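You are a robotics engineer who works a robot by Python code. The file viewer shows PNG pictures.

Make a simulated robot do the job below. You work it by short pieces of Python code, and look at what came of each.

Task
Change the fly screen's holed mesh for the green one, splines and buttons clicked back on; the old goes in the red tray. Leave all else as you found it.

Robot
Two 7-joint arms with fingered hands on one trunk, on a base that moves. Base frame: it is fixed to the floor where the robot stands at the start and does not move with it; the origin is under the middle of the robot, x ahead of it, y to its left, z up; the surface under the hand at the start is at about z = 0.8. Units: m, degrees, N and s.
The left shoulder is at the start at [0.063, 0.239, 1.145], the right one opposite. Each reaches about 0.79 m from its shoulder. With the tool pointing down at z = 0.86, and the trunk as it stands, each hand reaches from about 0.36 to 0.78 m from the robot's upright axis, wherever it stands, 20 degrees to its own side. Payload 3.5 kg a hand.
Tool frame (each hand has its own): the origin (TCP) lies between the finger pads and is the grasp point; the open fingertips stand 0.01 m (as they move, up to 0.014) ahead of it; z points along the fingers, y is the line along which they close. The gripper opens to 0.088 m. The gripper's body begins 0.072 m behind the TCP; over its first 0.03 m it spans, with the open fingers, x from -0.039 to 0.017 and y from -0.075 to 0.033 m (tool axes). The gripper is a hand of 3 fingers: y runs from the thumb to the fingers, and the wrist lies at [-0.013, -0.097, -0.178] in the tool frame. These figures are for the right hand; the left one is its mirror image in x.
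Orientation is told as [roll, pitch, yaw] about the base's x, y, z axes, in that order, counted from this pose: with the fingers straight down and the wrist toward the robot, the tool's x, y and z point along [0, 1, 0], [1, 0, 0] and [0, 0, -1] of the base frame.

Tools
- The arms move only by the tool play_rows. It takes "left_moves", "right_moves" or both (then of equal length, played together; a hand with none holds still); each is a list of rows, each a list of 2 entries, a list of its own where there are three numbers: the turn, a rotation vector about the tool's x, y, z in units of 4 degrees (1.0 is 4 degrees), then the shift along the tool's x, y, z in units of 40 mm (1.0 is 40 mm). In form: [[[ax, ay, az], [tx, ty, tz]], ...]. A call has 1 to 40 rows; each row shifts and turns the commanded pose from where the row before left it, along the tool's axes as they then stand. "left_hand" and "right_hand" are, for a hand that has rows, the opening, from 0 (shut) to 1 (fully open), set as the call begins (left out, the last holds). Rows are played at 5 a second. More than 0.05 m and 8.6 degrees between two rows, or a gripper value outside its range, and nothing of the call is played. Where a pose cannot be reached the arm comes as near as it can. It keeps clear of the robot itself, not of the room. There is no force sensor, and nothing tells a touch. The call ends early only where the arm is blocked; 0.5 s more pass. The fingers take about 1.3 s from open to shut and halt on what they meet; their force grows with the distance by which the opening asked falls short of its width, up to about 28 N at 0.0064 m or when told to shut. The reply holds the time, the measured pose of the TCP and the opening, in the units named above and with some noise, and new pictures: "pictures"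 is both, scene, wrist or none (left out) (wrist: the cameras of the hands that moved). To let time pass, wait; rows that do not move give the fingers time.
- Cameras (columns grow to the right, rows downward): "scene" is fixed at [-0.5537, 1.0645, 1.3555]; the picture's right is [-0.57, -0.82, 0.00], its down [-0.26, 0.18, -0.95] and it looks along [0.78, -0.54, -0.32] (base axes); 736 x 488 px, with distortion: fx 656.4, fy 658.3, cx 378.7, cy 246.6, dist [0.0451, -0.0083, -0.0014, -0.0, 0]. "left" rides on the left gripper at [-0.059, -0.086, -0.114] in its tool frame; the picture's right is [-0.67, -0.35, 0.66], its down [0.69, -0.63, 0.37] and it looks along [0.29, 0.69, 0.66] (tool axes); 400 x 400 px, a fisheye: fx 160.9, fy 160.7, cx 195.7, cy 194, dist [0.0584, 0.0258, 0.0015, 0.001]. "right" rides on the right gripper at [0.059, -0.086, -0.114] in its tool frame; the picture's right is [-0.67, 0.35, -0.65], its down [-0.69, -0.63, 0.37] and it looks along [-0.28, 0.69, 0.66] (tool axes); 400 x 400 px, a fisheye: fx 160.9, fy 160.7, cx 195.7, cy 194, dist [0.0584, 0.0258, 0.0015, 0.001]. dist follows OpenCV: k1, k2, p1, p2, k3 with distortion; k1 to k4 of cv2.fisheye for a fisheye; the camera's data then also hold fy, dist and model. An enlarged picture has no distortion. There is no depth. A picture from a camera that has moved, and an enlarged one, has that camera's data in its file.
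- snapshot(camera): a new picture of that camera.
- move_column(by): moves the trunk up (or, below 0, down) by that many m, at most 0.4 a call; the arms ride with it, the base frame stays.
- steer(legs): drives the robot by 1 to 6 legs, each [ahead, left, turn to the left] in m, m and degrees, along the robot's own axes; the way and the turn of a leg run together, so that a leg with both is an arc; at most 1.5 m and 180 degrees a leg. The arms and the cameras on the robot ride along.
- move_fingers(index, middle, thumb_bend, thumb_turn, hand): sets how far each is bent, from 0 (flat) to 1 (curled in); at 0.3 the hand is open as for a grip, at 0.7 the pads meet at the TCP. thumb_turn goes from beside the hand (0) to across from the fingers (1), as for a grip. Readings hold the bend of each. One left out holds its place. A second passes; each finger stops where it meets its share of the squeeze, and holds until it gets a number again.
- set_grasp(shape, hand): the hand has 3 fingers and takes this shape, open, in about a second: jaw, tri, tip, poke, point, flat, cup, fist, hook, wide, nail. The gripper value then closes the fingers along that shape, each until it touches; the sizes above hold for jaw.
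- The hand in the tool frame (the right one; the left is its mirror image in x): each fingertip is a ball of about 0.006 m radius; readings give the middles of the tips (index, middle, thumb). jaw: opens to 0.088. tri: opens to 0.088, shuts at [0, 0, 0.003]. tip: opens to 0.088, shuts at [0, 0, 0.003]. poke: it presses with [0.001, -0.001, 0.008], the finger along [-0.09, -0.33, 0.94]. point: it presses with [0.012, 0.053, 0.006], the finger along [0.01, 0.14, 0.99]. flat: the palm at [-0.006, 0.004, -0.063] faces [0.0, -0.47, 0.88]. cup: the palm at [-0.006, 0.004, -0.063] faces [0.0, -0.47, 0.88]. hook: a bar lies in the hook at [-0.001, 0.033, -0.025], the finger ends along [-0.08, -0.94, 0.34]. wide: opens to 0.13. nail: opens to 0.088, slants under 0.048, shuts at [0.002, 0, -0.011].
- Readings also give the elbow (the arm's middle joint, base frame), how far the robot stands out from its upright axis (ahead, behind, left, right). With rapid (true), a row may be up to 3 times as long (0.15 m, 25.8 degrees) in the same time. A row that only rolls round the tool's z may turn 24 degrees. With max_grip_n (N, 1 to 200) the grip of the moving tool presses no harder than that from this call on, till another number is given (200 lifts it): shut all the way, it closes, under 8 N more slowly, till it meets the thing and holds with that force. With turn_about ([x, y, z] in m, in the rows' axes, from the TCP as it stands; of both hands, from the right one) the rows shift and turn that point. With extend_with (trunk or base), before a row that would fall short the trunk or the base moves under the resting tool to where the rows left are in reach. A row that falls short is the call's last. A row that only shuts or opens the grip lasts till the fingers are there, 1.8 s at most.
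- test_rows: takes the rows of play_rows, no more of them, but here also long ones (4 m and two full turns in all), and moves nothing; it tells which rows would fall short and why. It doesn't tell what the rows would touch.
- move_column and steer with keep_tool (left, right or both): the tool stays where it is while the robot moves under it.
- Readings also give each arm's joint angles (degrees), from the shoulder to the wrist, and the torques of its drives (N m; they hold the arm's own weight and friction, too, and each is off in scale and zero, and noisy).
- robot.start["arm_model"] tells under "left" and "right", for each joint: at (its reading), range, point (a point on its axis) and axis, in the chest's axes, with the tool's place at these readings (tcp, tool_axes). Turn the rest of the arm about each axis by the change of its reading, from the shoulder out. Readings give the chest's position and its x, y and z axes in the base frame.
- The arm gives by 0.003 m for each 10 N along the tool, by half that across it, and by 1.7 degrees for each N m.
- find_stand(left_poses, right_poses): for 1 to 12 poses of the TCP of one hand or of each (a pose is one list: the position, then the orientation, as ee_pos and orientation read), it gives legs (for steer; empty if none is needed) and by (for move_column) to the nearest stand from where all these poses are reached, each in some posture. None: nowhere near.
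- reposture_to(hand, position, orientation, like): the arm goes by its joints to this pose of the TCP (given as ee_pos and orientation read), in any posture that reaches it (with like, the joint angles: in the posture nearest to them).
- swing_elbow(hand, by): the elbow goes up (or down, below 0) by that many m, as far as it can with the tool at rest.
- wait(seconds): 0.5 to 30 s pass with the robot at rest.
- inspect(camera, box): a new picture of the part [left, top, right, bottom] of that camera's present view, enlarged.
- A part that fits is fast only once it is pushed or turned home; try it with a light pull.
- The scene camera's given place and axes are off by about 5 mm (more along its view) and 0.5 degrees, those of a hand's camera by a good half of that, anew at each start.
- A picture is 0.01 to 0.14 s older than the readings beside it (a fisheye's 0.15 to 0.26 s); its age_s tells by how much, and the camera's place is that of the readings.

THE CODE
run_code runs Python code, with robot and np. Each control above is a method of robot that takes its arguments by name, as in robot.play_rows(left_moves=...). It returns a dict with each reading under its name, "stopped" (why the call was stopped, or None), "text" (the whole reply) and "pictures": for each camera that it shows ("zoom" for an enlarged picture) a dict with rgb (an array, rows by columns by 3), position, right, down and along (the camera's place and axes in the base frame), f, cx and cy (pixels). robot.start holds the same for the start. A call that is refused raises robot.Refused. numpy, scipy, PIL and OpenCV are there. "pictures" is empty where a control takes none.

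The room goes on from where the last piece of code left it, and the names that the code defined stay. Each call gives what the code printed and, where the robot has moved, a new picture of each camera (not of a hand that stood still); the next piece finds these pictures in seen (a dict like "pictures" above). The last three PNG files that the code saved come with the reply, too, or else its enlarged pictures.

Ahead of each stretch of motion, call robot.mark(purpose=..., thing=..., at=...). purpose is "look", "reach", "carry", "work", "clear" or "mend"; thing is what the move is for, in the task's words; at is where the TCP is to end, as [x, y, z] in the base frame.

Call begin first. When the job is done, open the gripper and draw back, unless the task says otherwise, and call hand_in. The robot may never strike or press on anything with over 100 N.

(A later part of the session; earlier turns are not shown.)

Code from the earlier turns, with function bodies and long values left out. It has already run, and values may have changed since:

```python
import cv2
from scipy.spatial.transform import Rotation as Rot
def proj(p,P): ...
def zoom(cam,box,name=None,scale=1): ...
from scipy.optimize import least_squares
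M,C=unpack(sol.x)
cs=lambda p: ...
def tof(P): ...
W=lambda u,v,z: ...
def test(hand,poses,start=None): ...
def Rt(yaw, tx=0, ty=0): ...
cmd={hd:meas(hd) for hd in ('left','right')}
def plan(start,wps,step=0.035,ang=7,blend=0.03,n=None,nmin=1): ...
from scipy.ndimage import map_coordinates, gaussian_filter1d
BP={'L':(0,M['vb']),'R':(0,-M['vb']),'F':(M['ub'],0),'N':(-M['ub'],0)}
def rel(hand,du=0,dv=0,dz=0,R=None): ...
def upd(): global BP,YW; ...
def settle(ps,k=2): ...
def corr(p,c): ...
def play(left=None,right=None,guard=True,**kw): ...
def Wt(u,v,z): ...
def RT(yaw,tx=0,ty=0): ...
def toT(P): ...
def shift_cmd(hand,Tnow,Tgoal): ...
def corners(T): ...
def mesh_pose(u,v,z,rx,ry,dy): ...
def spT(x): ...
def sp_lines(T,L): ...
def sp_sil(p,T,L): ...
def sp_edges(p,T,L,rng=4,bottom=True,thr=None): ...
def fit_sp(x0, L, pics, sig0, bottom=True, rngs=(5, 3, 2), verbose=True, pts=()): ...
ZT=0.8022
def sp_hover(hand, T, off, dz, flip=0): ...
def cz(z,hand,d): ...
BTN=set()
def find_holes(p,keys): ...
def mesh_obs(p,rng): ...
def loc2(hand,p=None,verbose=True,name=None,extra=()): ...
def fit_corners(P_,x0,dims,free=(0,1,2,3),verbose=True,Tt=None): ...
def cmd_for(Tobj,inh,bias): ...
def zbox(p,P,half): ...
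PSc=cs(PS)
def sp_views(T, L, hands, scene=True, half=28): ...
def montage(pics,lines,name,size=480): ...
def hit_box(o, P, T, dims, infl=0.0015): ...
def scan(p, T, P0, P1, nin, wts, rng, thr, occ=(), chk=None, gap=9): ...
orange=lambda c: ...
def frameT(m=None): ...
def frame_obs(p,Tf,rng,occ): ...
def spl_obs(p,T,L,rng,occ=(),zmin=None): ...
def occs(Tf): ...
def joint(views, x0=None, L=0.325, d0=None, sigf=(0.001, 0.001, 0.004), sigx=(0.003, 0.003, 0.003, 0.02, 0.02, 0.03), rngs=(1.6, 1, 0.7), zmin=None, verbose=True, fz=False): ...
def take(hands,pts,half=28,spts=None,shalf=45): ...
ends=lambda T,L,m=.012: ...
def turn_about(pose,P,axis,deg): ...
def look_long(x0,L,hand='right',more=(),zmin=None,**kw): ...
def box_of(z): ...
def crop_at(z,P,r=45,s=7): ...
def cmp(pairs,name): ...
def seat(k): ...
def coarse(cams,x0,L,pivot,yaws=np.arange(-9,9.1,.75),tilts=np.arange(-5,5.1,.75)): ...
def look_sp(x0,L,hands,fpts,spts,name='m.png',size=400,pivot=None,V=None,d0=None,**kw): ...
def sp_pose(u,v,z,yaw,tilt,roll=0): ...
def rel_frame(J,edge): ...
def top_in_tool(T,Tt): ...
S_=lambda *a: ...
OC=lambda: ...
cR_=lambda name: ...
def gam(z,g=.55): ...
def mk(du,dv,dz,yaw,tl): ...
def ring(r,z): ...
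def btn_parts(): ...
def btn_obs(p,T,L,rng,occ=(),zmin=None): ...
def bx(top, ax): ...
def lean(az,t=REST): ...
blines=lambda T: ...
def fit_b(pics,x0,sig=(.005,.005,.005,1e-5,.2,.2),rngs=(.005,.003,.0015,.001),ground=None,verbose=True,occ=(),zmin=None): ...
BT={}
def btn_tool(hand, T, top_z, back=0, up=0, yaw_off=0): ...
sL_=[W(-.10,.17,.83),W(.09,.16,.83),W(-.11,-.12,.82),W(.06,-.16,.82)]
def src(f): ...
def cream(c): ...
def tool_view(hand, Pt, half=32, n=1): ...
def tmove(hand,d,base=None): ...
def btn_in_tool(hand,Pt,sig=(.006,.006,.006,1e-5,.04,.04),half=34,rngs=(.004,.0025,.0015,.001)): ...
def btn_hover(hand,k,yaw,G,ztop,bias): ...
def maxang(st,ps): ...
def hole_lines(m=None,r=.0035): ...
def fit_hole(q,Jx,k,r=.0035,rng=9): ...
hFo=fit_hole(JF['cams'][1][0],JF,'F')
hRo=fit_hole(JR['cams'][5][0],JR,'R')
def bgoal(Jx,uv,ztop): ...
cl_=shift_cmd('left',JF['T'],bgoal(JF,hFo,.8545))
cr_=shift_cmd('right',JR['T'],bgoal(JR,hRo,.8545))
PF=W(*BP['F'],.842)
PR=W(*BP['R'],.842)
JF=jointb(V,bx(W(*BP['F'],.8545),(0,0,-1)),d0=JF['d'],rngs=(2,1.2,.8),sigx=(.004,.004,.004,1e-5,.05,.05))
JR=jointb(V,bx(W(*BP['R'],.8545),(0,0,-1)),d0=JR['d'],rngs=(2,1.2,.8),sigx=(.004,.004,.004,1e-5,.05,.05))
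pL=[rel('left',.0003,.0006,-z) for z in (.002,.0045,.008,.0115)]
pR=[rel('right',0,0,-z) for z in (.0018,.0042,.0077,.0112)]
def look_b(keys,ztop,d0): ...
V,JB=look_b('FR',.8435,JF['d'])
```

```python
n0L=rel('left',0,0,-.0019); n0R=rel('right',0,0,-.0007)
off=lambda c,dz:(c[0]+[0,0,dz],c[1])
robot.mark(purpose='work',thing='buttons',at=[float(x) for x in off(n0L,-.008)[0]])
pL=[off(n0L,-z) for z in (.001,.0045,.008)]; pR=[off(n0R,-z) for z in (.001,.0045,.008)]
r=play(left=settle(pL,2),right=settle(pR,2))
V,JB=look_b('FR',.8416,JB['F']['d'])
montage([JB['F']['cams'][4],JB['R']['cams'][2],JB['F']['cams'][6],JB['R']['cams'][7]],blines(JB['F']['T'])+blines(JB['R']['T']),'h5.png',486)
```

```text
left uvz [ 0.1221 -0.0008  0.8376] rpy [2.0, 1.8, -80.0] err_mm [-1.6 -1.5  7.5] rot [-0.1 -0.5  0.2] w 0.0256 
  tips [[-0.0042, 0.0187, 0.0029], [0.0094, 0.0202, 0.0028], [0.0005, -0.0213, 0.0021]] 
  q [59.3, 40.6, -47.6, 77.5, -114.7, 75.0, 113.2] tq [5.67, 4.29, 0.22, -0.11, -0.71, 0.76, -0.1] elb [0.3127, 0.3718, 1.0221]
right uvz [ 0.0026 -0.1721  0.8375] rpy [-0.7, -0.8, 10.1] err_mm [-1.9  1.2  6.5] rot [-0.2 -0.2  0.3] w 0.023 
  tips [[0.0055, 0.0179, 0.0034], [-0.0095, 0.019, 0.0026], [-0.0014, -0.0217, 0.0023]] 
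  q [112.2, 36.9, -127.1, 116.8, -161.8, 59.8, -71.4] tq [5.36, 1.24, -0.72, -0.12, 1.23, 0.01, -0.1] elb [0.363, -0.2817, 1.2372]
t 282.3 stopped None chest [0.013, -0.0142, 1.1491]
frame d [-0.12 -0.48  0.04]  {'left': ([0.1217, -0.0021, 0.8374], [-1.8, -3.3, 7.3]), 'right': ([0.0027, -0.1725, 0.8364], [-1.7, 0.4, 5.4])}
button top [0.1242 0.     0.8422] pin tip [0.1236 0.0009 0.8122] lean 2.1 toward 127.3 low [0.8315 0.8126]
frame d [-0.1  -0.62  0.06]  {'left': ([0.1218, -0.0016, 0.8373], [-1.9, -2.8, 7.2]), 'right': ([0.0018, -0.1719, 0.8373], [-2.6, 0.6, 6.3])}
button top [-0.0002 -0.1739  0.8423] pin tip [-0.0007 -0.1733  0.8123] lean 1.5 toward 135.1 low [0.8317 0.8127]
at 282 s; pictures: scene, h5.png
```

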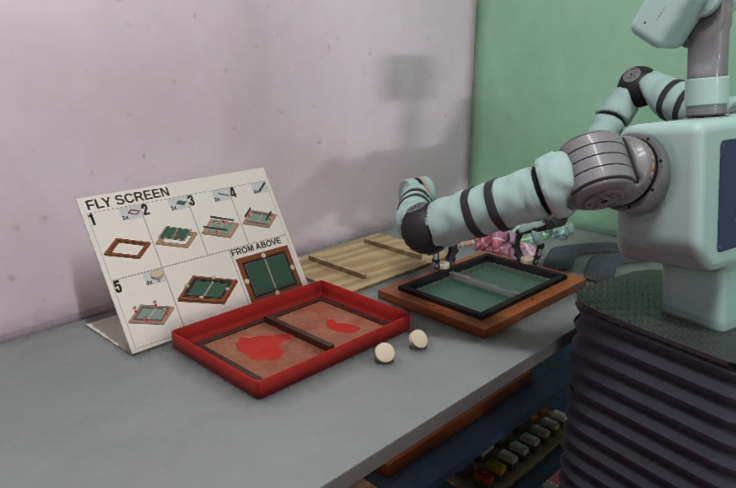

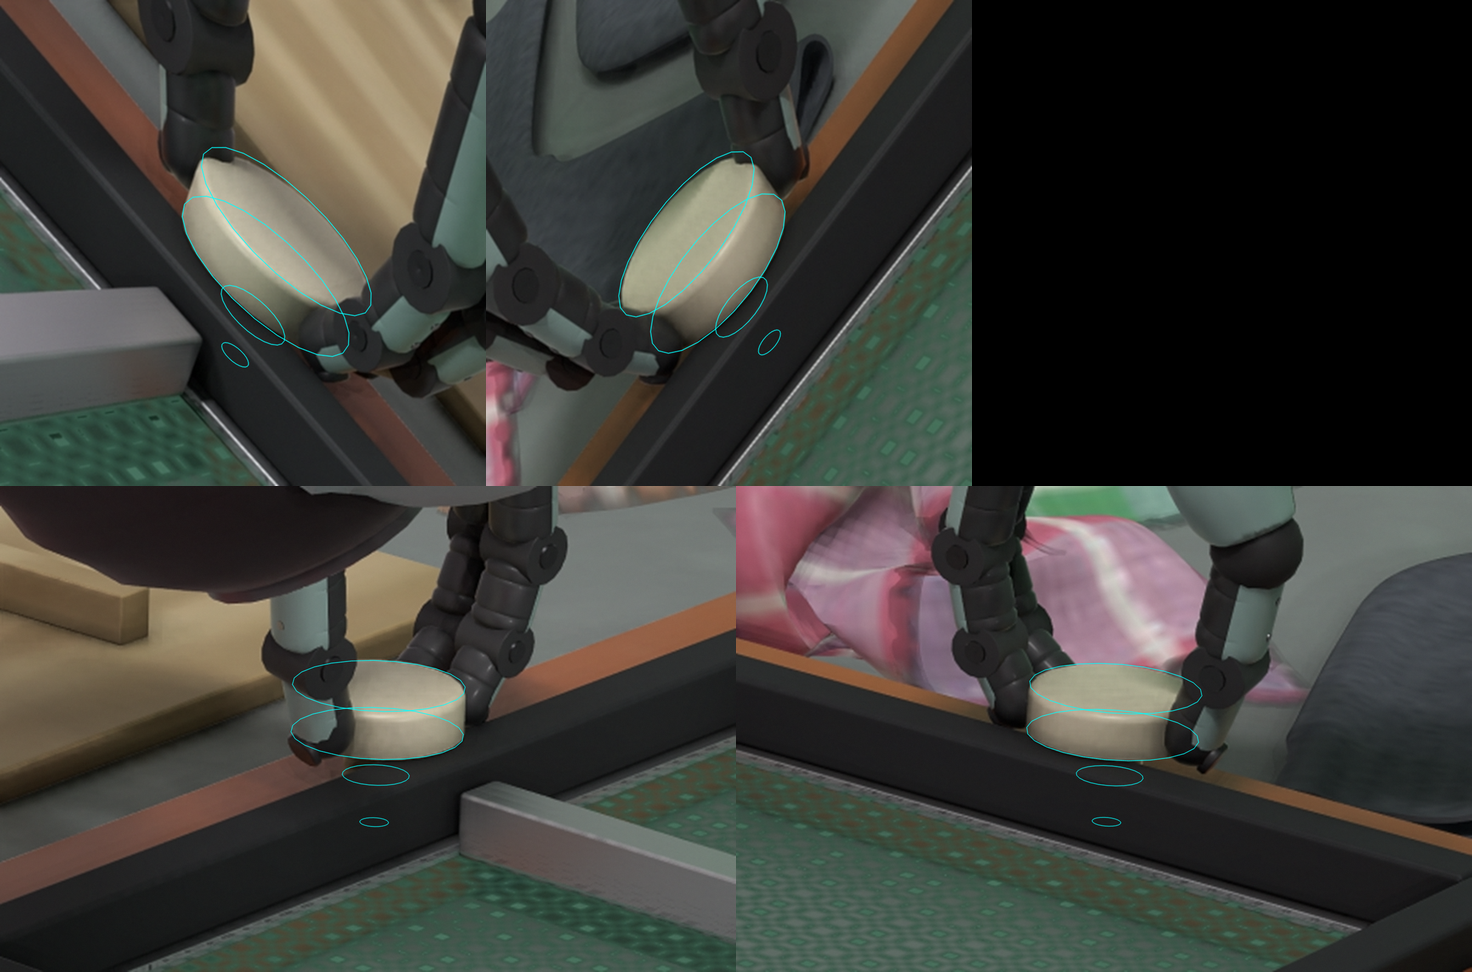

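```python
robot.mark(purpose='work',thing='buttons',at=[float(x) for x in off(n0L,.0022)[0]])
pL=[off(n0L,z) for z in (-.004,-.0005,.0022)]; pR=[off(n0R,z) for z in (-.004,-.001,.002)]
r=play(left=settle(pL,2),right=settle(pR,2))
def look_b(keys,ztop,d0,fz=False):
    Ps=[W(*BP[k],ztop-.010) for k in keys]
    V=take(['left','right'],Ps,half=24,spts=Ps+sL_[:1]+sL_[2:4],shalf=32); out={}
    for k in keys:
        out[k]=Jx=jointb(V,bx(W(*BP[k],ztop),(0,0,-1)),d0=d0,rngs=(2.5,1.2,.8),sigx=(.003,.003,.005,1e-5,.05,.05),zmin=.8225,fz=fz)
        print('   ',k,'top in the (lifted) frame',Jx['TF'][1].T@(Jx['T'][0]-Jx['TF'][0]))
    return V,out
Vp=V; JBp=JB
V,JB=look_b('FR',.8428,JB['F']['d'],fz=True)
montage([JB['F']['cams'][4],JB['R']['cams'][2],JB['F']['cams'][6],JB['R']['cams'][7]],[],'h6.png',486)
```

```text
left uvz [ 0.123  -0.      0.8381] rpy [1.6, 2.3, -80.1] err_mm [-0.8 -0.6 -2.2] rot [ 0.4 -0.1  0.1] w 0.0251 
  tips [[-0.0056, 0.0189, 0.003], [0.0094, 0.0202, 0.0028], [0.0005, -0.0213, 0.0021]] 
  q [59.5, 41.1, -47.7, 78.6, -114.8, 75.5, 113.9] tq [14.34, 8.17, 7.38, 1.82, -0.24, -0.22, 0.04] elb [0.3106, 0.3757, 1.0234]
right uvz [ 0.003  -0.1727  0.8389] rpy [-0.7, -0.4, 10.0] err_mm [-1.4  0.7 -2.1] rot [-0.2  0.2  0.2] w 0.0229 
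  tips [[0.0056, 0.0183, 0.0038], [-0.0104, 0.0189, 0.0039], [-0.0014, -0.0217, 0.0023]] 
  q [113.0, 37.2, -127.0, 117.8, -161.4, 60.3, -71.5] tq [13.98, 3.34, 3.79, -0.87, 0.07, 0.59, 0.09] elb [0.3608, -0.28, 1.2447]
t 283.4 stopped None chest [0.0181, -0.0149, 1.1484]
frame d [ 0.06 -0.36 -0.02] ('lift', array([ 0.22, -0.05, -0.01])) {'left': ([0.1221, -0.0017, 0.8393], [-1.4, -2.9, -1.0]), 'right': ([0.0026, -0.1726, 0.8384], [-1.8, 0.4, -2.6])}
button top [0.1241 0.     0.8425] pin tip [0.1233 0.0008 0.8125] lean 2.2 toward 135.1 low [0.8317 0.8129]
    F top in the (lifted) frame [0.1241 0.     0.8423]
frame d [ 0.27 -0.6  -0.01] ('lift', array([ 0.1 , -0.05, -0.01])) {'left': ([0.1222, -0.0013, 0.839], [-1.1, -2.6, -1.3]), 'right': ([0.0015, -0.1719, 0.8395], [-2.7, 0.6, -1.6])}
button top [-0.0002 -0.1737  0.8426] pin tip [-0.0007 -0.1731  0.8126] lean 1.4 toward 130.5 low [0.8321 0.8131]
    R top in the (lifted) frame [-0.0002 -0.1737  0.8424]
at 283 s; pictures: scene, h6.png
```

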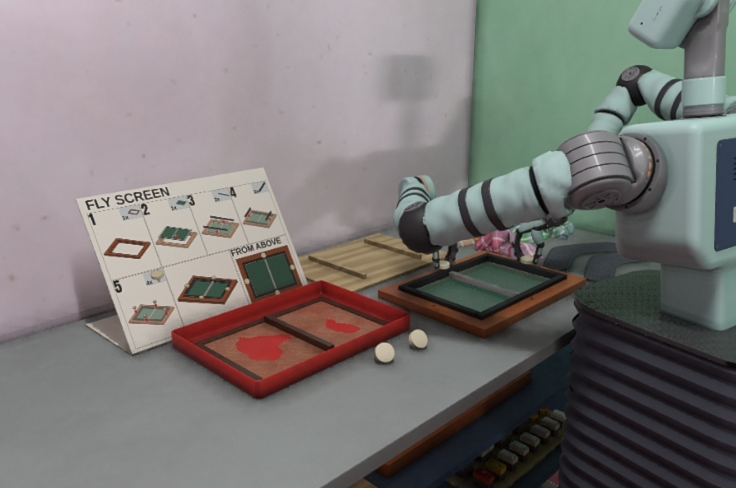

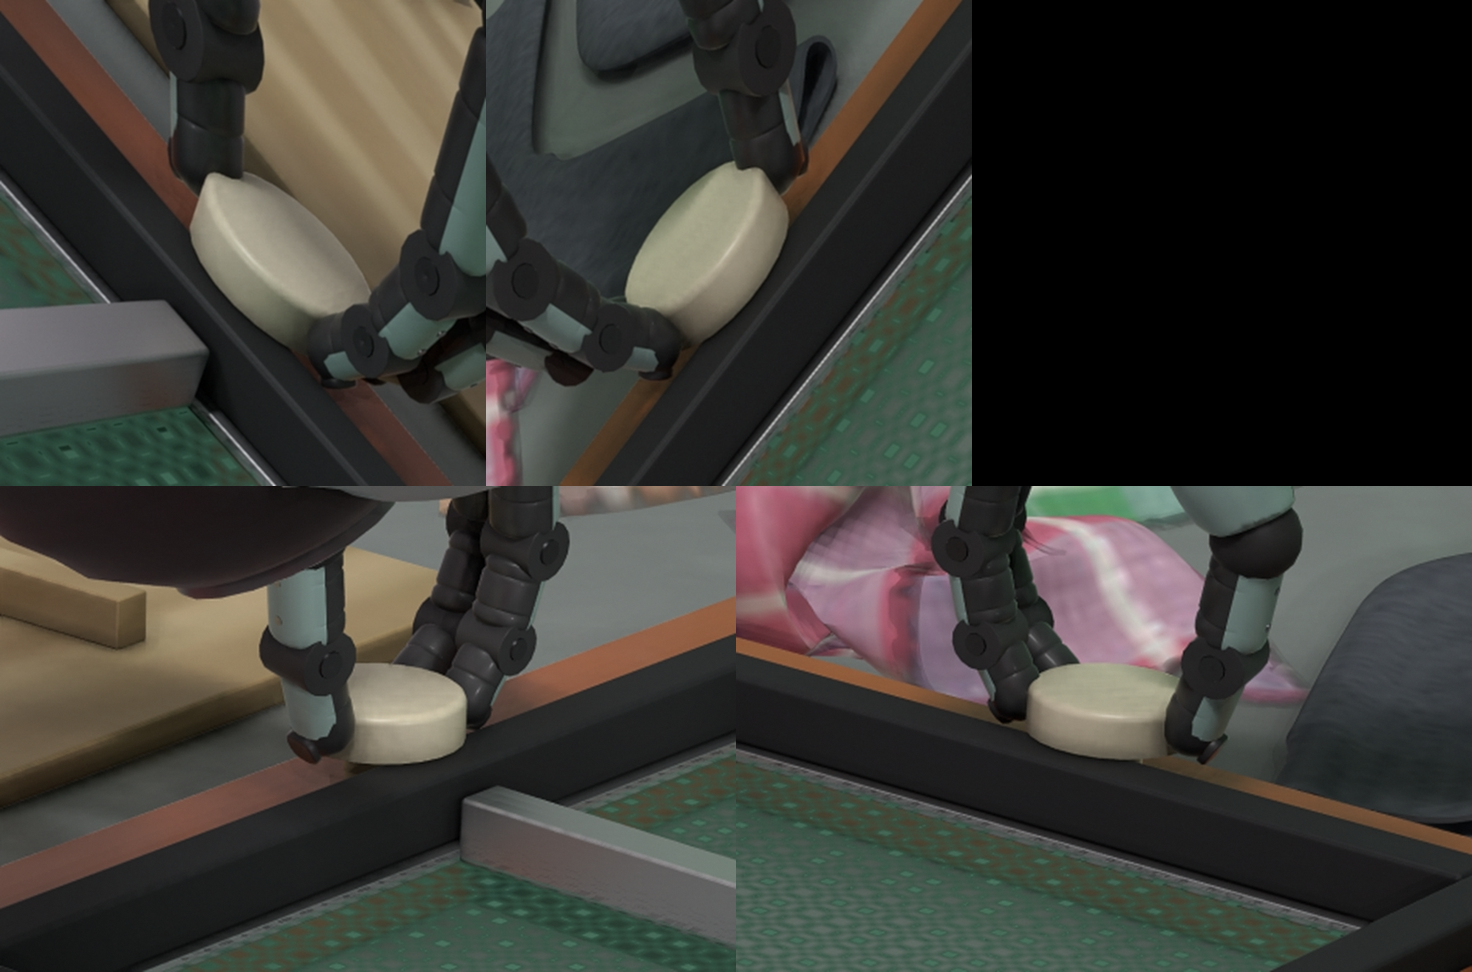

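```python
pL=[off(n0L,z) for z in (0,-.001)]; pR=[off(n0R,z) for z in (.003,.0042)]
r=play(left=settle(pL,2),right=settle(pR,2))
V,JB=look_b('FR',.843,JB['F']['d'],fz=True)
montage([JB['R']['cams'][2],JB['R']['cams'][7]],[],'h7.png',486)
```

```text
left uvz [0.1227 0.     0.8381] rpy [1.6, 2.0, -80.1] err_mm [-1.1 -0.6  1. ] rot [ 0.1 -0.1  0.1] w 0.0251 
  tips [[-0.0056, 0.0189, 0.003], [0.0094, 0.0202, 0.0028], [0.0005, -0.0213, 0.0021]] 
  q [59.4, 41.1, -47.6, 78.6, -114.7, 75.4, 113.8] tq [12.08, 6.8, 4.82, 0.71, -0.56, 0.0, -0.04] elb [0.308, 0.3753, 1.0227]
right uvz [ 0.0027 -0.1729  0.8404] rpy [-0.7, -0.4, 10.1] err_mm [-1.6  0.5 -2.8] rot [-0.2  0.2  0.3] w 0.0226 
  tips [[0.005, 0.0193, 0.0043], [-0.0104, 0.0189, 0.0039], [-0.0014, -0.0217, 0.0023]] 
  q [113.1, 37.3, -127.0, 117.8, -161.2, 60.2, -71.7] tq [15.01, 4.79, 3.91, -1.59, -0.09, 0.75, 0.05] elb [0.3615, -0.2815, 1.2422]
t 284.3 stopped None chest [0.0167, -0.0154, 1.1474]
frame d [-0.27 -0.15 -0.05] ('lift', array([ 0.69, -0.18,  0.  ])) {'left': ([0.122, -0.0019, 0.8392], [-1.7, -2.9, 2.1]), 'right': ([0.0028, -0.1726, 0.8398], [-2.0, 0.6, -3.4])}
button top [0.124 0.    0.843] pin tip [0.1234 0.001  0.8131] lean 2.2 toward 125.9 low [0.8322 0.8135]
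    F top in the (lifted) frame [ 0.124  -0.0001  0.8424]
frame d [-0.05 -0.41 -0.04] ('lift', array([ 0.57, -0.18, -0.  ])) {'left': ([0.1221, -0.0014, 0.839], [-1.5, -2.6, 2.0]), 'right': ([0.0015, -0.172, 0.8407], [-3.1, 0.7, -2.5])}
button top [-0.0002 -0.1737  0.8435] pin tip [-0.0007 -0.1731  0.8135] lean 1.5 toward 133.2 low [0.8329 0.8139]
    R top in the (lifted) frame [-0.0002 -0.1738  0.8424]
at 284 s; pictures: scene, h7.png
```

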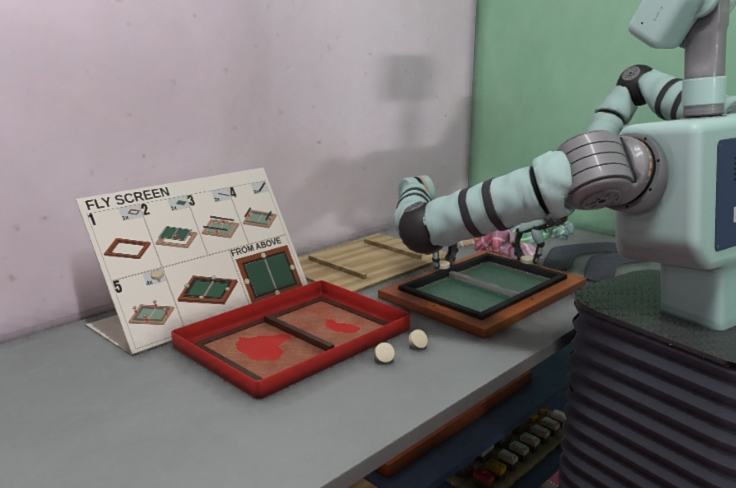

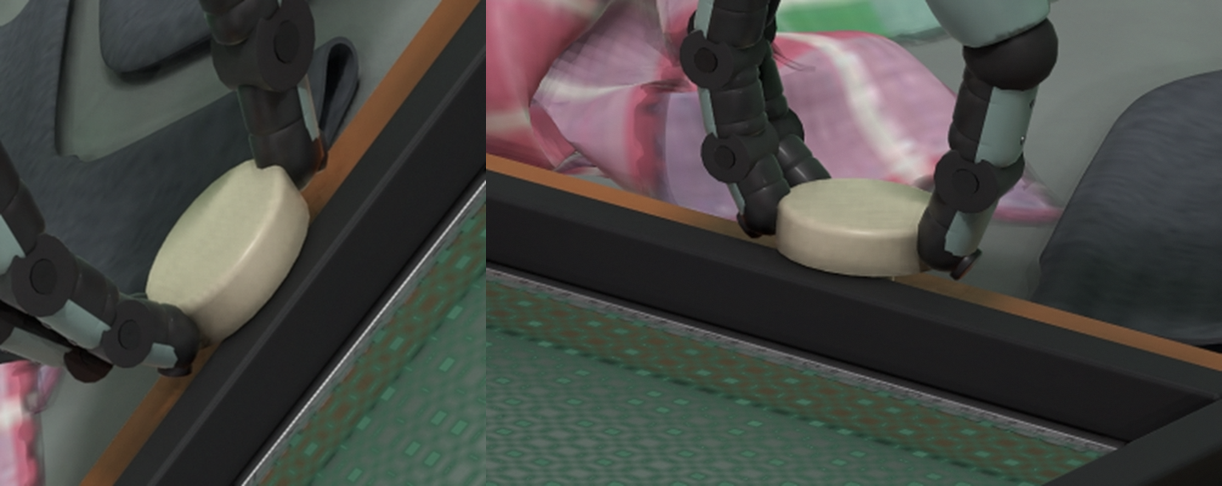

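```python
pL=[off(n0L,z) for z in (0,.002,.0045)]; pR=[off(n0R,z) for z in (.001,-.001,-.0015)]
r=play(left=settle(pL,2),right=settle(pR,2))
V,JB=look_b('FR',.843,JB['F']['d'],fz=True)
montage([JB['F']['cams'][4],JB['F']['cams'][6]],[],'h8.png',486)
```

```text
left uvz [0.1232 0.0003 0.8393] rpy [1.6, 2.2, -80.1] err_mm [-0.7 -0.2 -3.3] rot [ 0.3 -0.1  0.1] w 0.0252 
  tips [[-0.0043, 0.0194, 0.003], [0.0094, 0.0202, 0.0028], [0.0013, -0.0211, 0.0022]] 
  q [59.5, 41.3, -47.7, 78.7, -114.8, 75.6, 114.0] tq [16.46, 7.21, 8.01, 2.23, 0.15, -0.17, 0.03] elb [0.3076, 0.3722, 1.0242]
right uvz [ 0.0033 -0.1728  0.8388] rpy [-0.7, -0.5, 10.1] err_mm [-1.1  0.7  1.3] rot [-0.2  0.1  0.3] w 0.0226 
  tips [[0.0058, 0.0172, 0.0038], [-0.0104, 0.0189, 0.0039], [-0.0014, -0.0217, 0.0023]] 
  q [112.7, 37.2, -126.9, 117.6, -161.6, 60.3, -71.6] tq [11.02, 3.75, 2.23, -1.5, 0.4, 0.63, 0.02] elb [0.3623, -0.2792, 1.2392]
t 285.4 stopped None chest [0.0165, -0.015, 1.1474]
frame d [-0.53 -0.17  0.23] ('lift', array([ 0.08, -0.05, -0.02])) {'left': ([0.1217, -0.0011, 0.84], [-2.5, -1.6, -2.6]), 'right': ([0.0028, -0.1725, 0.8378], [-1.4, 0.8, 0.3])}
button top [0.1239 0.0004 0.8426] pin tip [0.1233 0.0013 0.8126] lean 2.1 toward 126.9 low [0.8318 0.813 ]
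    F top in the (lifted) frame [0.1239 0.0004 0.8424]
frame d [-0.35 -0.35  0.25] ('lift', array([-0.03, -0.05, -0.02])) {'left': ([0.122, -0.0005, 0.8396], [-2.2, -1.1, -2.9]), 'right': ([0.0015, -0.1718, 0.8388], [-2.6, 1.1, 1.3])}
button top [-0.0003 -0.1736  0.8425] pin tip [-0.0008 -0.173   0.8126] lean 1.5 toward 130.7 low [0.832 0.813]
    R top in the (lifted) frame [-0.0003 -0.1736  0.8424]
at 285 s; pictures: scene, h8.png
```

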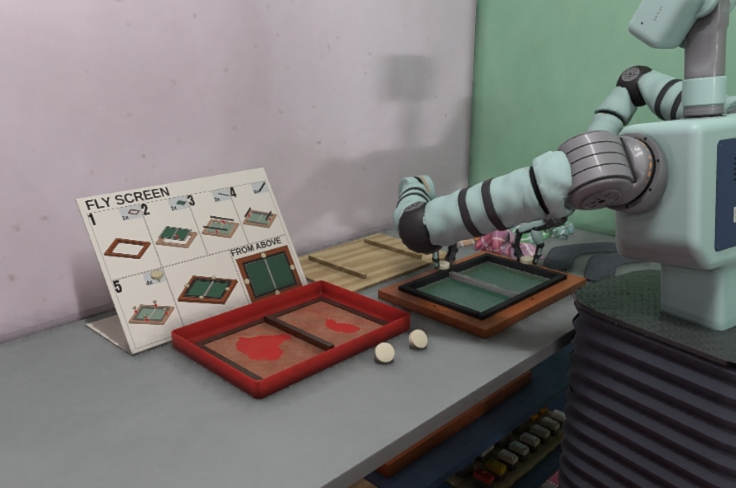

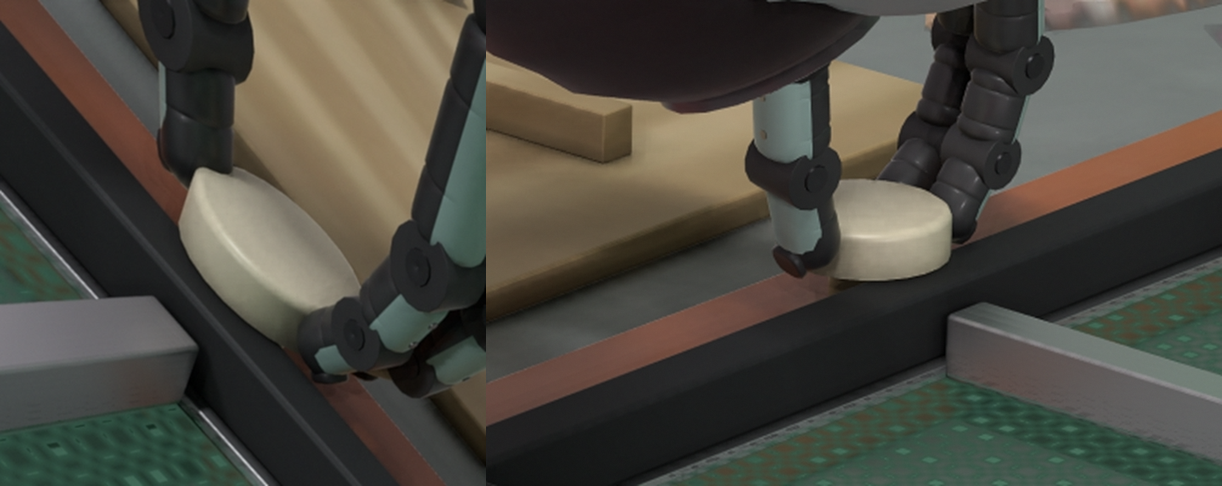

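```python
BTN.update('FR'); M.update(JB['F']['m']); upd(); dlast=JB['F']['d']
LN=[];allp=[]
for k in ('b2','b1'):
    q=cs(zoom('scene',zbox(PSc,BT[k][1][0],22)))
    BT[k+'s']=fit_b([(q,0)],BT[k][0],ground=ZT,sig=(.005,.005,.005,1e-5,.3,.3)); allp.append((q,0)); LN+=blines(BT[k+'s'][1])
montage(allp,LN,'b2.png',480)
pre2=tmove('left',(-.0015,-.0035,0),btn_tool('left',BT['b2'][1],-.004,back=.026,up=.004))
print(toT(pre2[0]))
restR=(W(-.09,-.215,.895),Rt(45))
s0=(off(n0L,0)[0],n0L[1])
wl=[off(n0L,.045),(Wt(.03,.22,.895),RT(-97,0,22)),(pre2[0]+[0,0,.03],pre2[1]),pre2]
wr=[off(n0R,.045),restR]
pL=plan(n0L,wl,step=.035,ang=7,blend=.025); n=len(pL); pR=plan(n0R,wr,n=11,blend=.025); pR+= [pR[-1]]*(n-len(pR))
print(n,test('left',pL),test('right',pR))
for a in pL: print(toT(a[0]))
```

```text
top T [-0.0717  0.3953  0.8219] lean 52.4 toward -18.5 low [0.8016 0.8017] [(82, np.float64(0.12))]
top T [-0.0793  0.3114  0.8221] lean 52.4 toward -1.9 low [0.8018 0.8019] [(73, np.float64(0.1))]
[-0.0888  0.4036  0.8374]
17 every row is in reach
left fingertips at the last pose, as now bent (base frame): [[0.272, 0.444, 0.834], [0.28, 0.442, 0.845], [0.281, 0.482, 0.839]] every row is in reach
right fingertips at the last pose, as now bent (base frame): [[0.388, -0.128, 0.889], [0.401, -0.135, 0.889], [0.371, -0.163, 0.891]]
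[0.1251 0.0007 0.8515]
[0.1224 0.0068 0.8782]
[0.1096 0.0363 0.885 ]
[0.0963 0.067  0.8867]
[0.083  0.0978 0.8884]
[0.0697 0.1285 0.89  ]
[0.0563 0.1593 0.8917]
[0.043  0.19   0.8934]
[0.0287 0.2203 0.8939]
[0.0113 0.2488 0.8907]
[-0.0067  0.2767  0.8865]
[-0.0248  0.3047  0.8823]
[-0.0429  0.3326  0.8781]
[-0.061   0.3606  0.8739]
[-0.0791  0.3885  0.8694]
[-0.0888  0.4036  0.8509]
[-0.0888  0.4036  0.8374]
at 285 s; pictures: scene, b2.png
```

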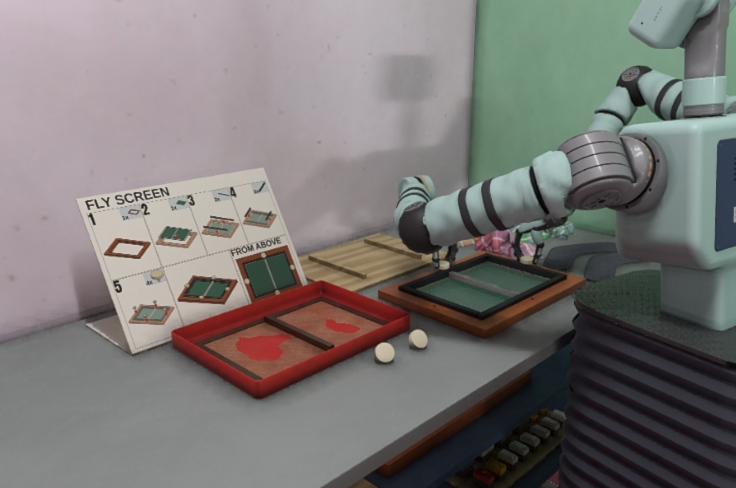

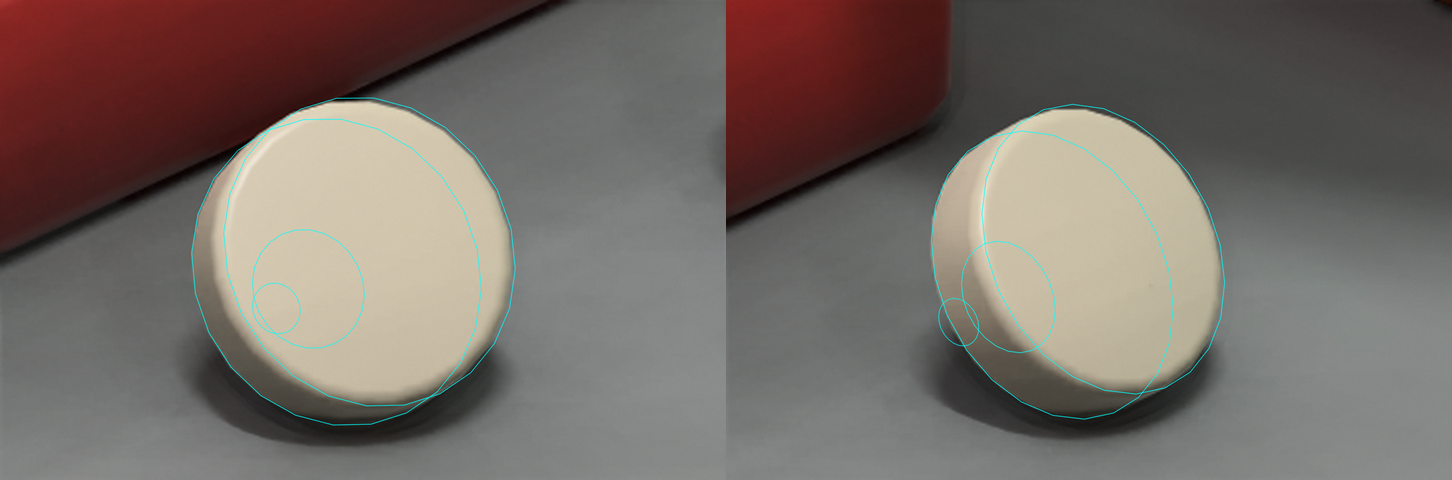

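```python
robot.mark(purpose='clear',thing='buttons',at=[float(x) for x in restR[0]])
r=play(left=[n0L]*3,right=[n0R]*3,lg=.6,rg=.6,quiet=True)
robot.mark(purpose='reach',thing='button',at=[float(x) for x in pre2[0]])
r=play(left=settle(pL,2),right=settle(pR,2))
ql,Tbl,Tl=btn_in_tool('left',(-.002,-.001,.025),sig=(.008,.008,.008,1e-5,.06,.06),rngs=(.006,.004,.0025,.0015,.001))
montage([(ql,0)],blines(Tbl),'b.png',size=600)
```

```text
left uvz [-0.0913  0.4028  0.8369] rpy [52.7, 0.1, -98.8] err_mm [-0.8  0.3 -0.5] rot [ 0.1 -0.3  0.4] w 0.052 
  tips [[-0.0054, 0.0323, 0.003], [0.0098, 0.0317, 0.004], [-0.0004, -0.0342, 0.0018]] 
  q [-38.7, 56.6, 25.6, 100.5, -68.2, 75.4, -2.2] tq [-2.38, 7.83, 6.11, 1.58, 0.4, 0.18, 0.09] elb [-0.0971, 0.4876, 1.0425]
right uvz [-0.0909 -0.2147  0.8945] rpy [0.1, 0.1, 55.1] err_mm [-1.   0.2 -0.5] rot [-0.   0.1  0.1] w 0.0544 
  tips [[0.0049, 0.0329, 0.0045], [-0.0091, 0.0333, 0.0039], [0.0001, -0.0333, 0.0036]] 
  q [108.3, 71.8, -120.6, 135.5, -146.9, 29.9, -128.1] tq [10.37, 1.06, 4.6, -0.28, -0.01, -0.16, 0.14] elb [0.2774, -0.4413, 1.2501]
t 291.1 stopped None chest [0.014, -0.0135, 1.148]
top T [-0.0717  0.3979  0.8195] lean 51.6 toward -23.1 low [0.7992 0.7989] [(78, np.float64(0.07))]
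left button top in tool [-0.0037 -0.0015  0.0247] axis [-0.0191  0.056   0.9982]
at 291 s; pictures: scene, right, left, b.png
```

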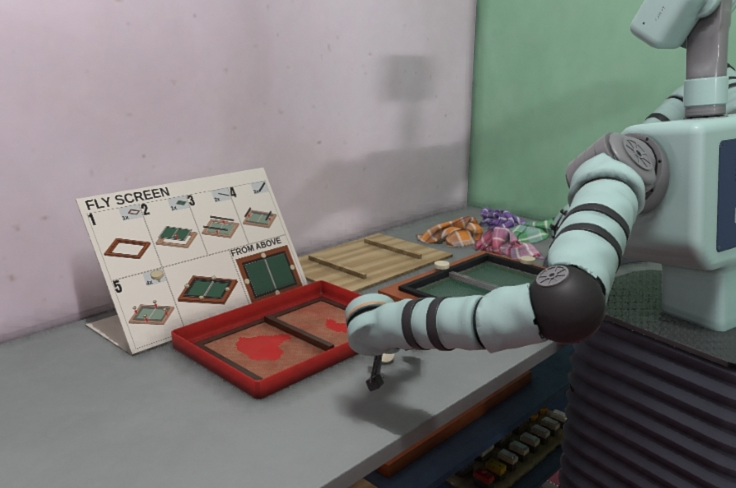

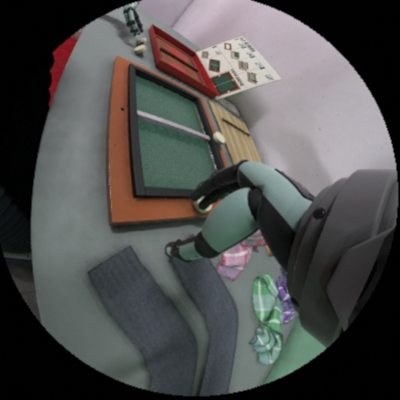

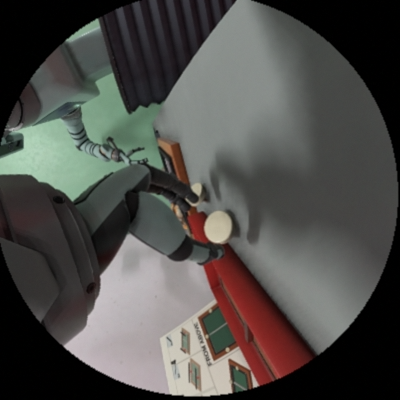

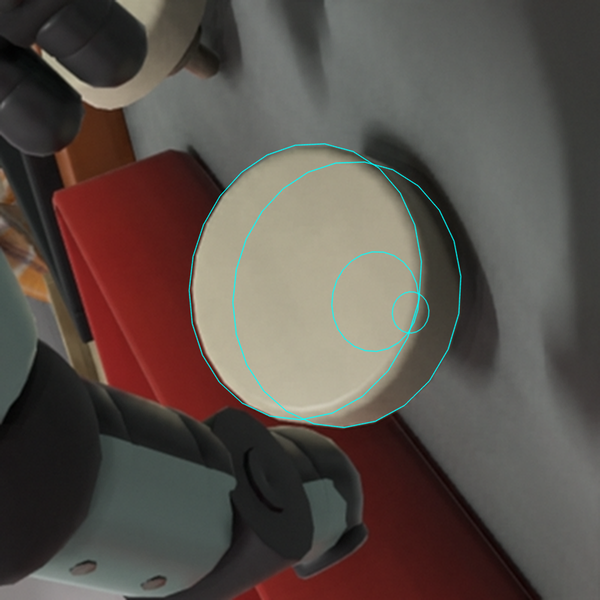

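```python
def grasp_from(hand,Tb,Tt,G,frac=.8):
    b=Tt[1].T@(Tb[0]-Tt[0]); ax=-Tt[1].T@Tb[1][:,2]
    rv=np.cross([0,0,1],ax)*frac; dR=Rot.from_rotvec(rv).as_matrix()
    P,R=cmd[hand]; return (P+R@(b-dR@np.array(G)),R@dR)
gl=grasp_from('left',Tbl,Tl,(.0012,-.001,-.0033))
ml=tmove('left',(0,0,-.015),gl)
pL=plan(cmd['left'],[ml,gl],n=4,blend=.005)
hN=btn_hover('left','N',-100,(.001,-.0012,-.0035),.8575,(-.001,-.002,0))
wl=[(gl[0]+[0,0,.045],gl[1]),(Wt(-.09,.27,.885),RT(-102,0,28)),(hN[0]+[0,0,.026],hN[1]),hN]
pC=plan(gl,wl,step=.035,ang=7,blend=.025)
print(test('left',pL+pC))
robot.mark(purpose='reach',thing='button',at=[float(x) for x in gl[0]])
r=play(left=settle(pL,1))
ql,Tbl,Tl=btn_in_tool('left',(.001,-.001,-.003))
montage([(ql,0)],blines(Tbl),'b.png',size=600)
```

```text
every row is in reach
left fingertips at the last pose, as now bent (base frame): [[0.304, 0.028, 0.852], [0.318, 0.028, 0.851], [0.309, 0.094, 0.853]]
left uvz [-0.0727  0.3943  0.8165] rpy [51.9, -1.5, -101.1] err_mm [ 0.1 -2.2 -0. ] rot [ 0.  -0.3  0.1] w 0.052 
  tips [[-0.0054, 0.0323, 0.003], [0.0098, 0.0317, 0.004], [-0.0004, -0.0342, 0.0018]] 
  q [-31.9, 58.3, 19.5, 95.0, -68.7, 77.3, -4.0] tq [-1.15, 9.42, 5.46, 1.83, 0.33, 0.19, 0.09] elb [-0.0686, 0.4975, 1.031]
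t 292.3 stopped None chest [0.0141, -0.0134, 1.1481]
top T [-0.071   0.3965  0.8193] lean 51.3 toward -24.0 low [0.7991 0.7987] [(60, np.float64(0.07))]
left button top in tool [ 0.0018 -0.0008 -0.0029] axis [-0.0093  0.0218  0.9997]
at 292 s; pictures: scene, left, b.png
```

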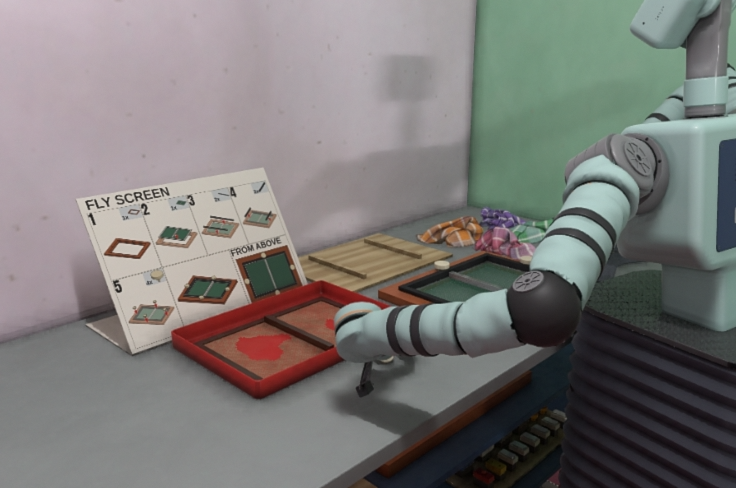

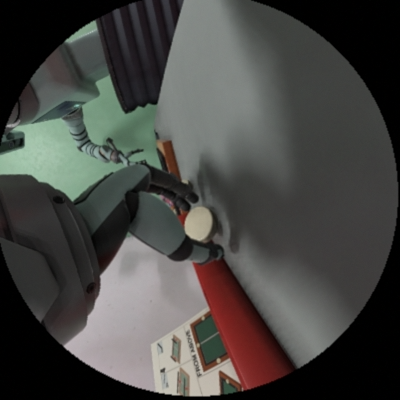

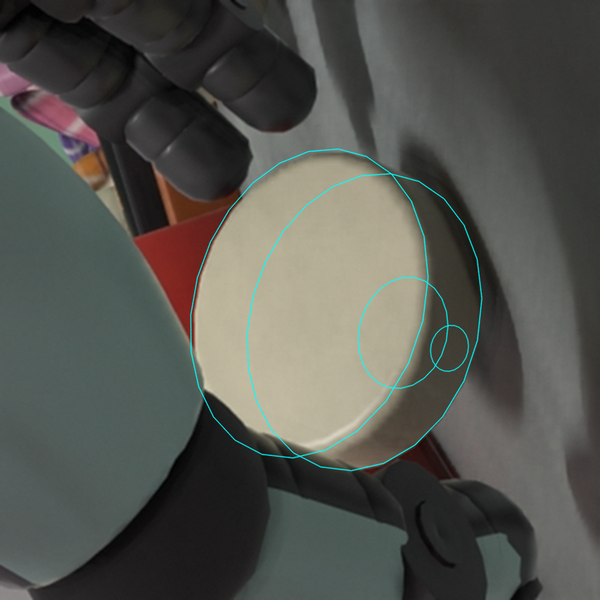

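```python
robot.mark(purpose='carry',thing='button',at=[float(x) for x in hN[0]])
r=play(left=[cmd['left']],lg=0,max_grip_n=22,quiet=True)
r=play(left=settle(pC,3))
def look1(k,ztop,d0,fz=False,zmin=None,name='h.png',hole=True,rngs=(3,2,1.2,.8)):
    P=W(*BP[k],ztop-.014)
    V=take(['left','right'],[P],half=24,spts=[P]+sL_[:4],shalf=32)
    for hd,Ps in (('right',[W(-.12,-.17,.82),W(-.12,.17,.82)]),):
        c=corr([p for c_,p in V if c_==hd][0],C[hd])
        for Q in Ps: V.append((hd,zoom(hd,zbox(c,Q,28))))
    Jx=jointb(V,bx(W(*BP[k],ztop),(0,0,-1)),d0=d0,rngs=rngs,sigx=(.004,.004,.005,1e-5,.05,.05),zmin=zmin,fz=fz)
    if fz: print('   ',k,'top in the (lifted) frame',Jx['TF'][1].T@(Jx['T'][0]-Jx['TF'][0]))
    print([c for c,_ in V])
    if hole: Jx['holes']=[fit_hole(Jx['cams'][i][0],Jx,k) for i in (1,3,4)]
    montage([Jx['cams'][i] for i in (1,3,4)],blines(Jx['T'])+hole_lines(Jx['m']),name,560)
    return Jx
JN=look1('N',.8575,dlast,name='n1.png')
```

```text
left uvz [-0.1242 -0.0003  0.8547] rpy [0.3, 0.1, -89.8] err_mm [-0.6 -1.2  0.7] rot [ 0.1 -0.3  0.2] w 0.0246 
  tips [[-0.004, 0.0168, 0.0026], [0.0098, 0.0197, 0.0029], [0.0021, -0.021, 0.0016]] 
  q [39.4, 50.9, -48.5, 132.7, -134.2, 77.1, 142.9] tq [7.78, 4.95, 5.09, 2.98, 0.11, -0.26, 0.08] elb [0.2236, 0.4349, 0.9841]
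t 298.5 stopped None chest [0.0154, -0.016, 1.1502]
frame d [-0.03  0.23  0.08]  {'left': ([-0.1258, -0.0027, 0.8546], [-1.7, -3.8, 0.6]), 'right': ([-0.0903, -0.2149, 0.8947], [0.0, 0.2, -0.3])}
button top [-0.1204 -0.0016  0.8569] pin tip [-0.1218 -0.0021  0.8269] lean 2.7 toward -161.1 low [0.8459 0.8273]
['left', 'left', 'right', 'right', 'scene', 'scene', 'scene', 'scene', 'scene', 'right', 'right']
N hole [-0.1232 -0.0014] n 24 res px 1.12 arc [ 16.  24.  32.  48.  56.  64.  72.  80.  88.  96. 104. 112. 120. 128. 136. 144. 152. 160. 168. 176. 184. 192. 200. 208.]
N hole [-0.1234 -0.0008] n 26 res px 0.43 arc [ 88.  96. 104. 112. 120. 128. 136. 144. 152. 160. 168. 176. 184. 192. 200. 208. 216. 224. 232. 240. 248. 256. 264. 272. 280. 288.]
N hole [-0.1239 -0.0011] n 26 res px 0.68 arc [ 64.  72.  80.  88.  96. 104. 112. 120. 128. 136. 144. 152. 160. 168. 176. 184. 192. 216. 224. 232. 240. 248. 256. 264. 272. 280.]
at 298 s; pictures: scene, left, n1.png
```

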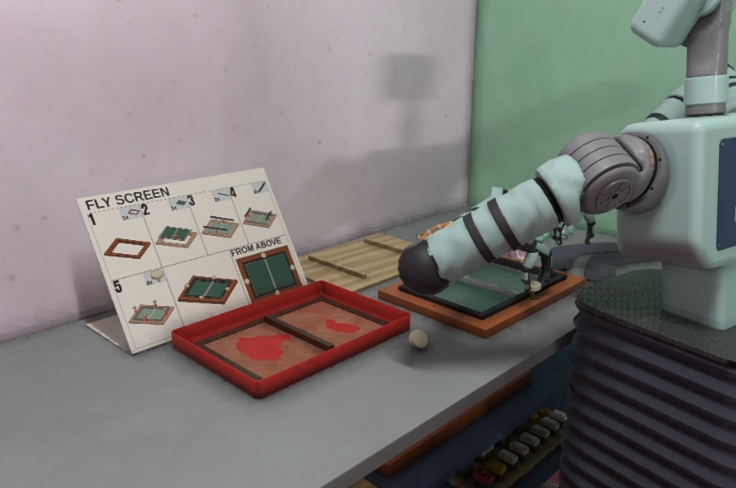

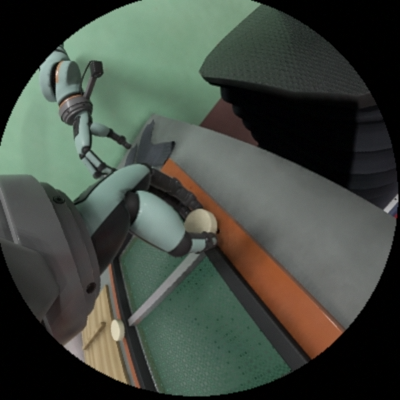

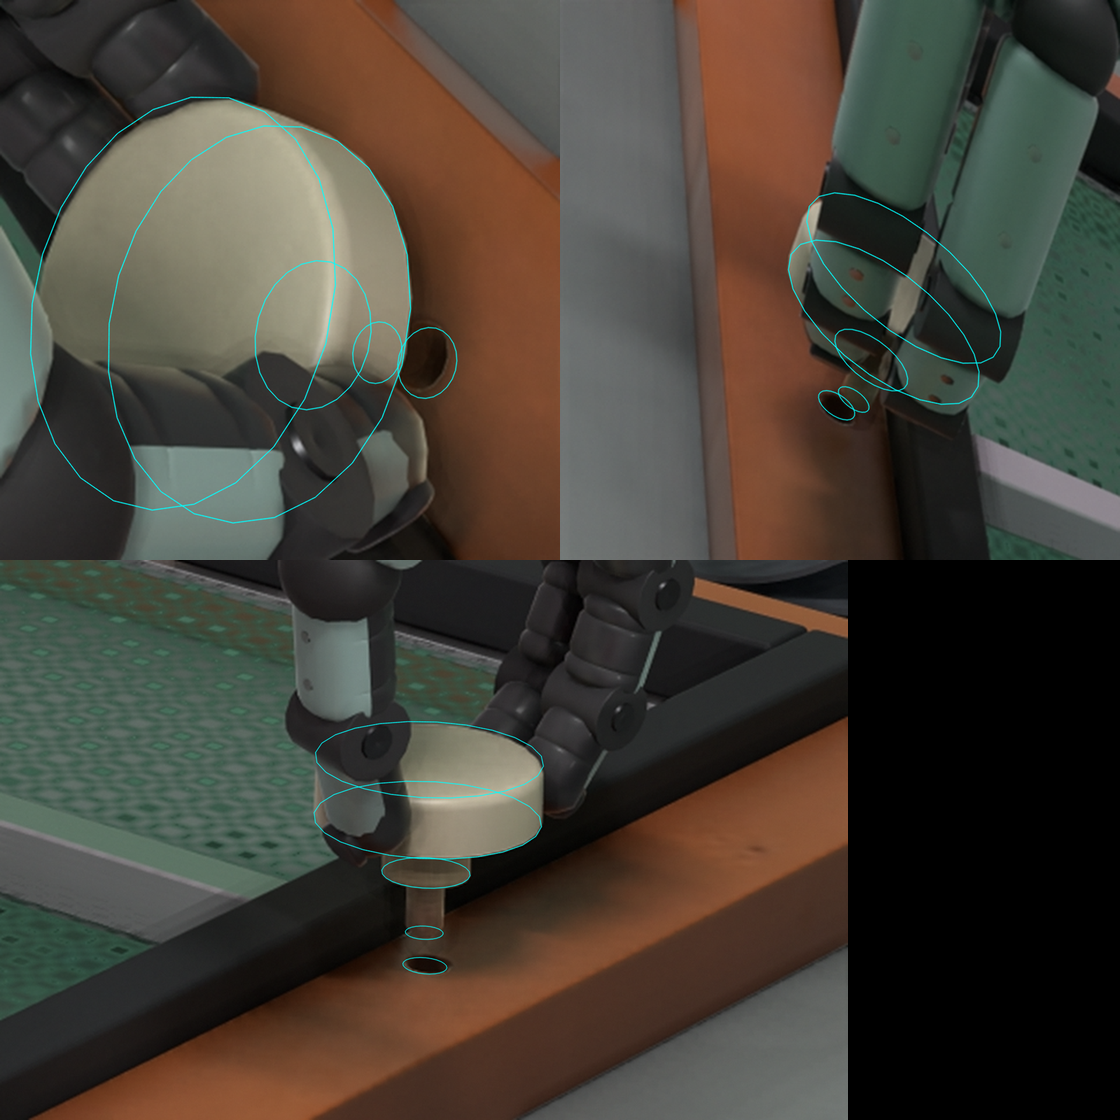

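```python
hNo=np.mean(JN['holes'],axis=0); print(hNo)
c=shift_cmd('left',JN['T'],bgoal(JN,hNo,.8542))
M.update(JN['m']); upd()
r=play(left=settle([c],3))
JN=look1('N',.8542,JN['d'],name='n2.png',rngs=(2,1.2,.8))
Tl=JN['tool']['left']; print('in tool',Tl[1].T@(JN['T'][0]-Tl[0]))
```

```text
[-0.1235 -0.0011]
left uvz [-0.127  -0.0005  0.8512] rpy [2.6, 1.3, -89.8] err_mm [-0.2 -1.8 -0. ] rot [-0.  -0.3  0.1] w 0.0246 
  tips [[-0.004, 0.0168, 0.0026], [0.0103, 0.0204, 0.0035], [0.0019, -0.0208, 0.0024]] 
  q [39.6, 51.0, -50.1, 134.5, -138.6, 77.6, 144.6] tq [8.03, 3.97, 4.95, 2.61, 0.08, -0.21, 0.04] elb [0.2267, 0.4379, 0.9859]
t 299.3 stopped None chest [0.0154, -0.016, 1.1502]
frame d [-0.    0.02  0.01]  {'left': ([-0.1292, -0.0016, 0.8515], [-2.2, -3.3, 0.2]), 'right': ([-0.0912, -0.2159, 0.8949], [-0.7, -0.9, -0.1])}
button top [-0.1231 -0.0006  0.855 ] pin tip [-0.1233 -0.0001  0.825 ] lean 1.1 toward 112.0 low [0.8446 0.8255]
['left', 'left', 'right', 'right', 'scene', 'scene', 'scene', 'scene', 'scene', 'right', 'right']
N hole [-0.1238 -0.0007] n 17 res px 0.3 arc [ 64.  72.  80.  88.  96. 104. 112. 120. 128. 136. 144. 152. 160. 168. 176. 184. 192.]
N hole not seen 3
N hole [-0.1237 -0.0009] n 14 res px 0.73 arc [ 72.  80.  88.  96. 104. 112. 120. 128. 200. 208. 232. 240. 248. 256.]
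in tool [ 0.006  -0.0021 -0.0033]
at 299 s; pictures: scene, n2.png
```

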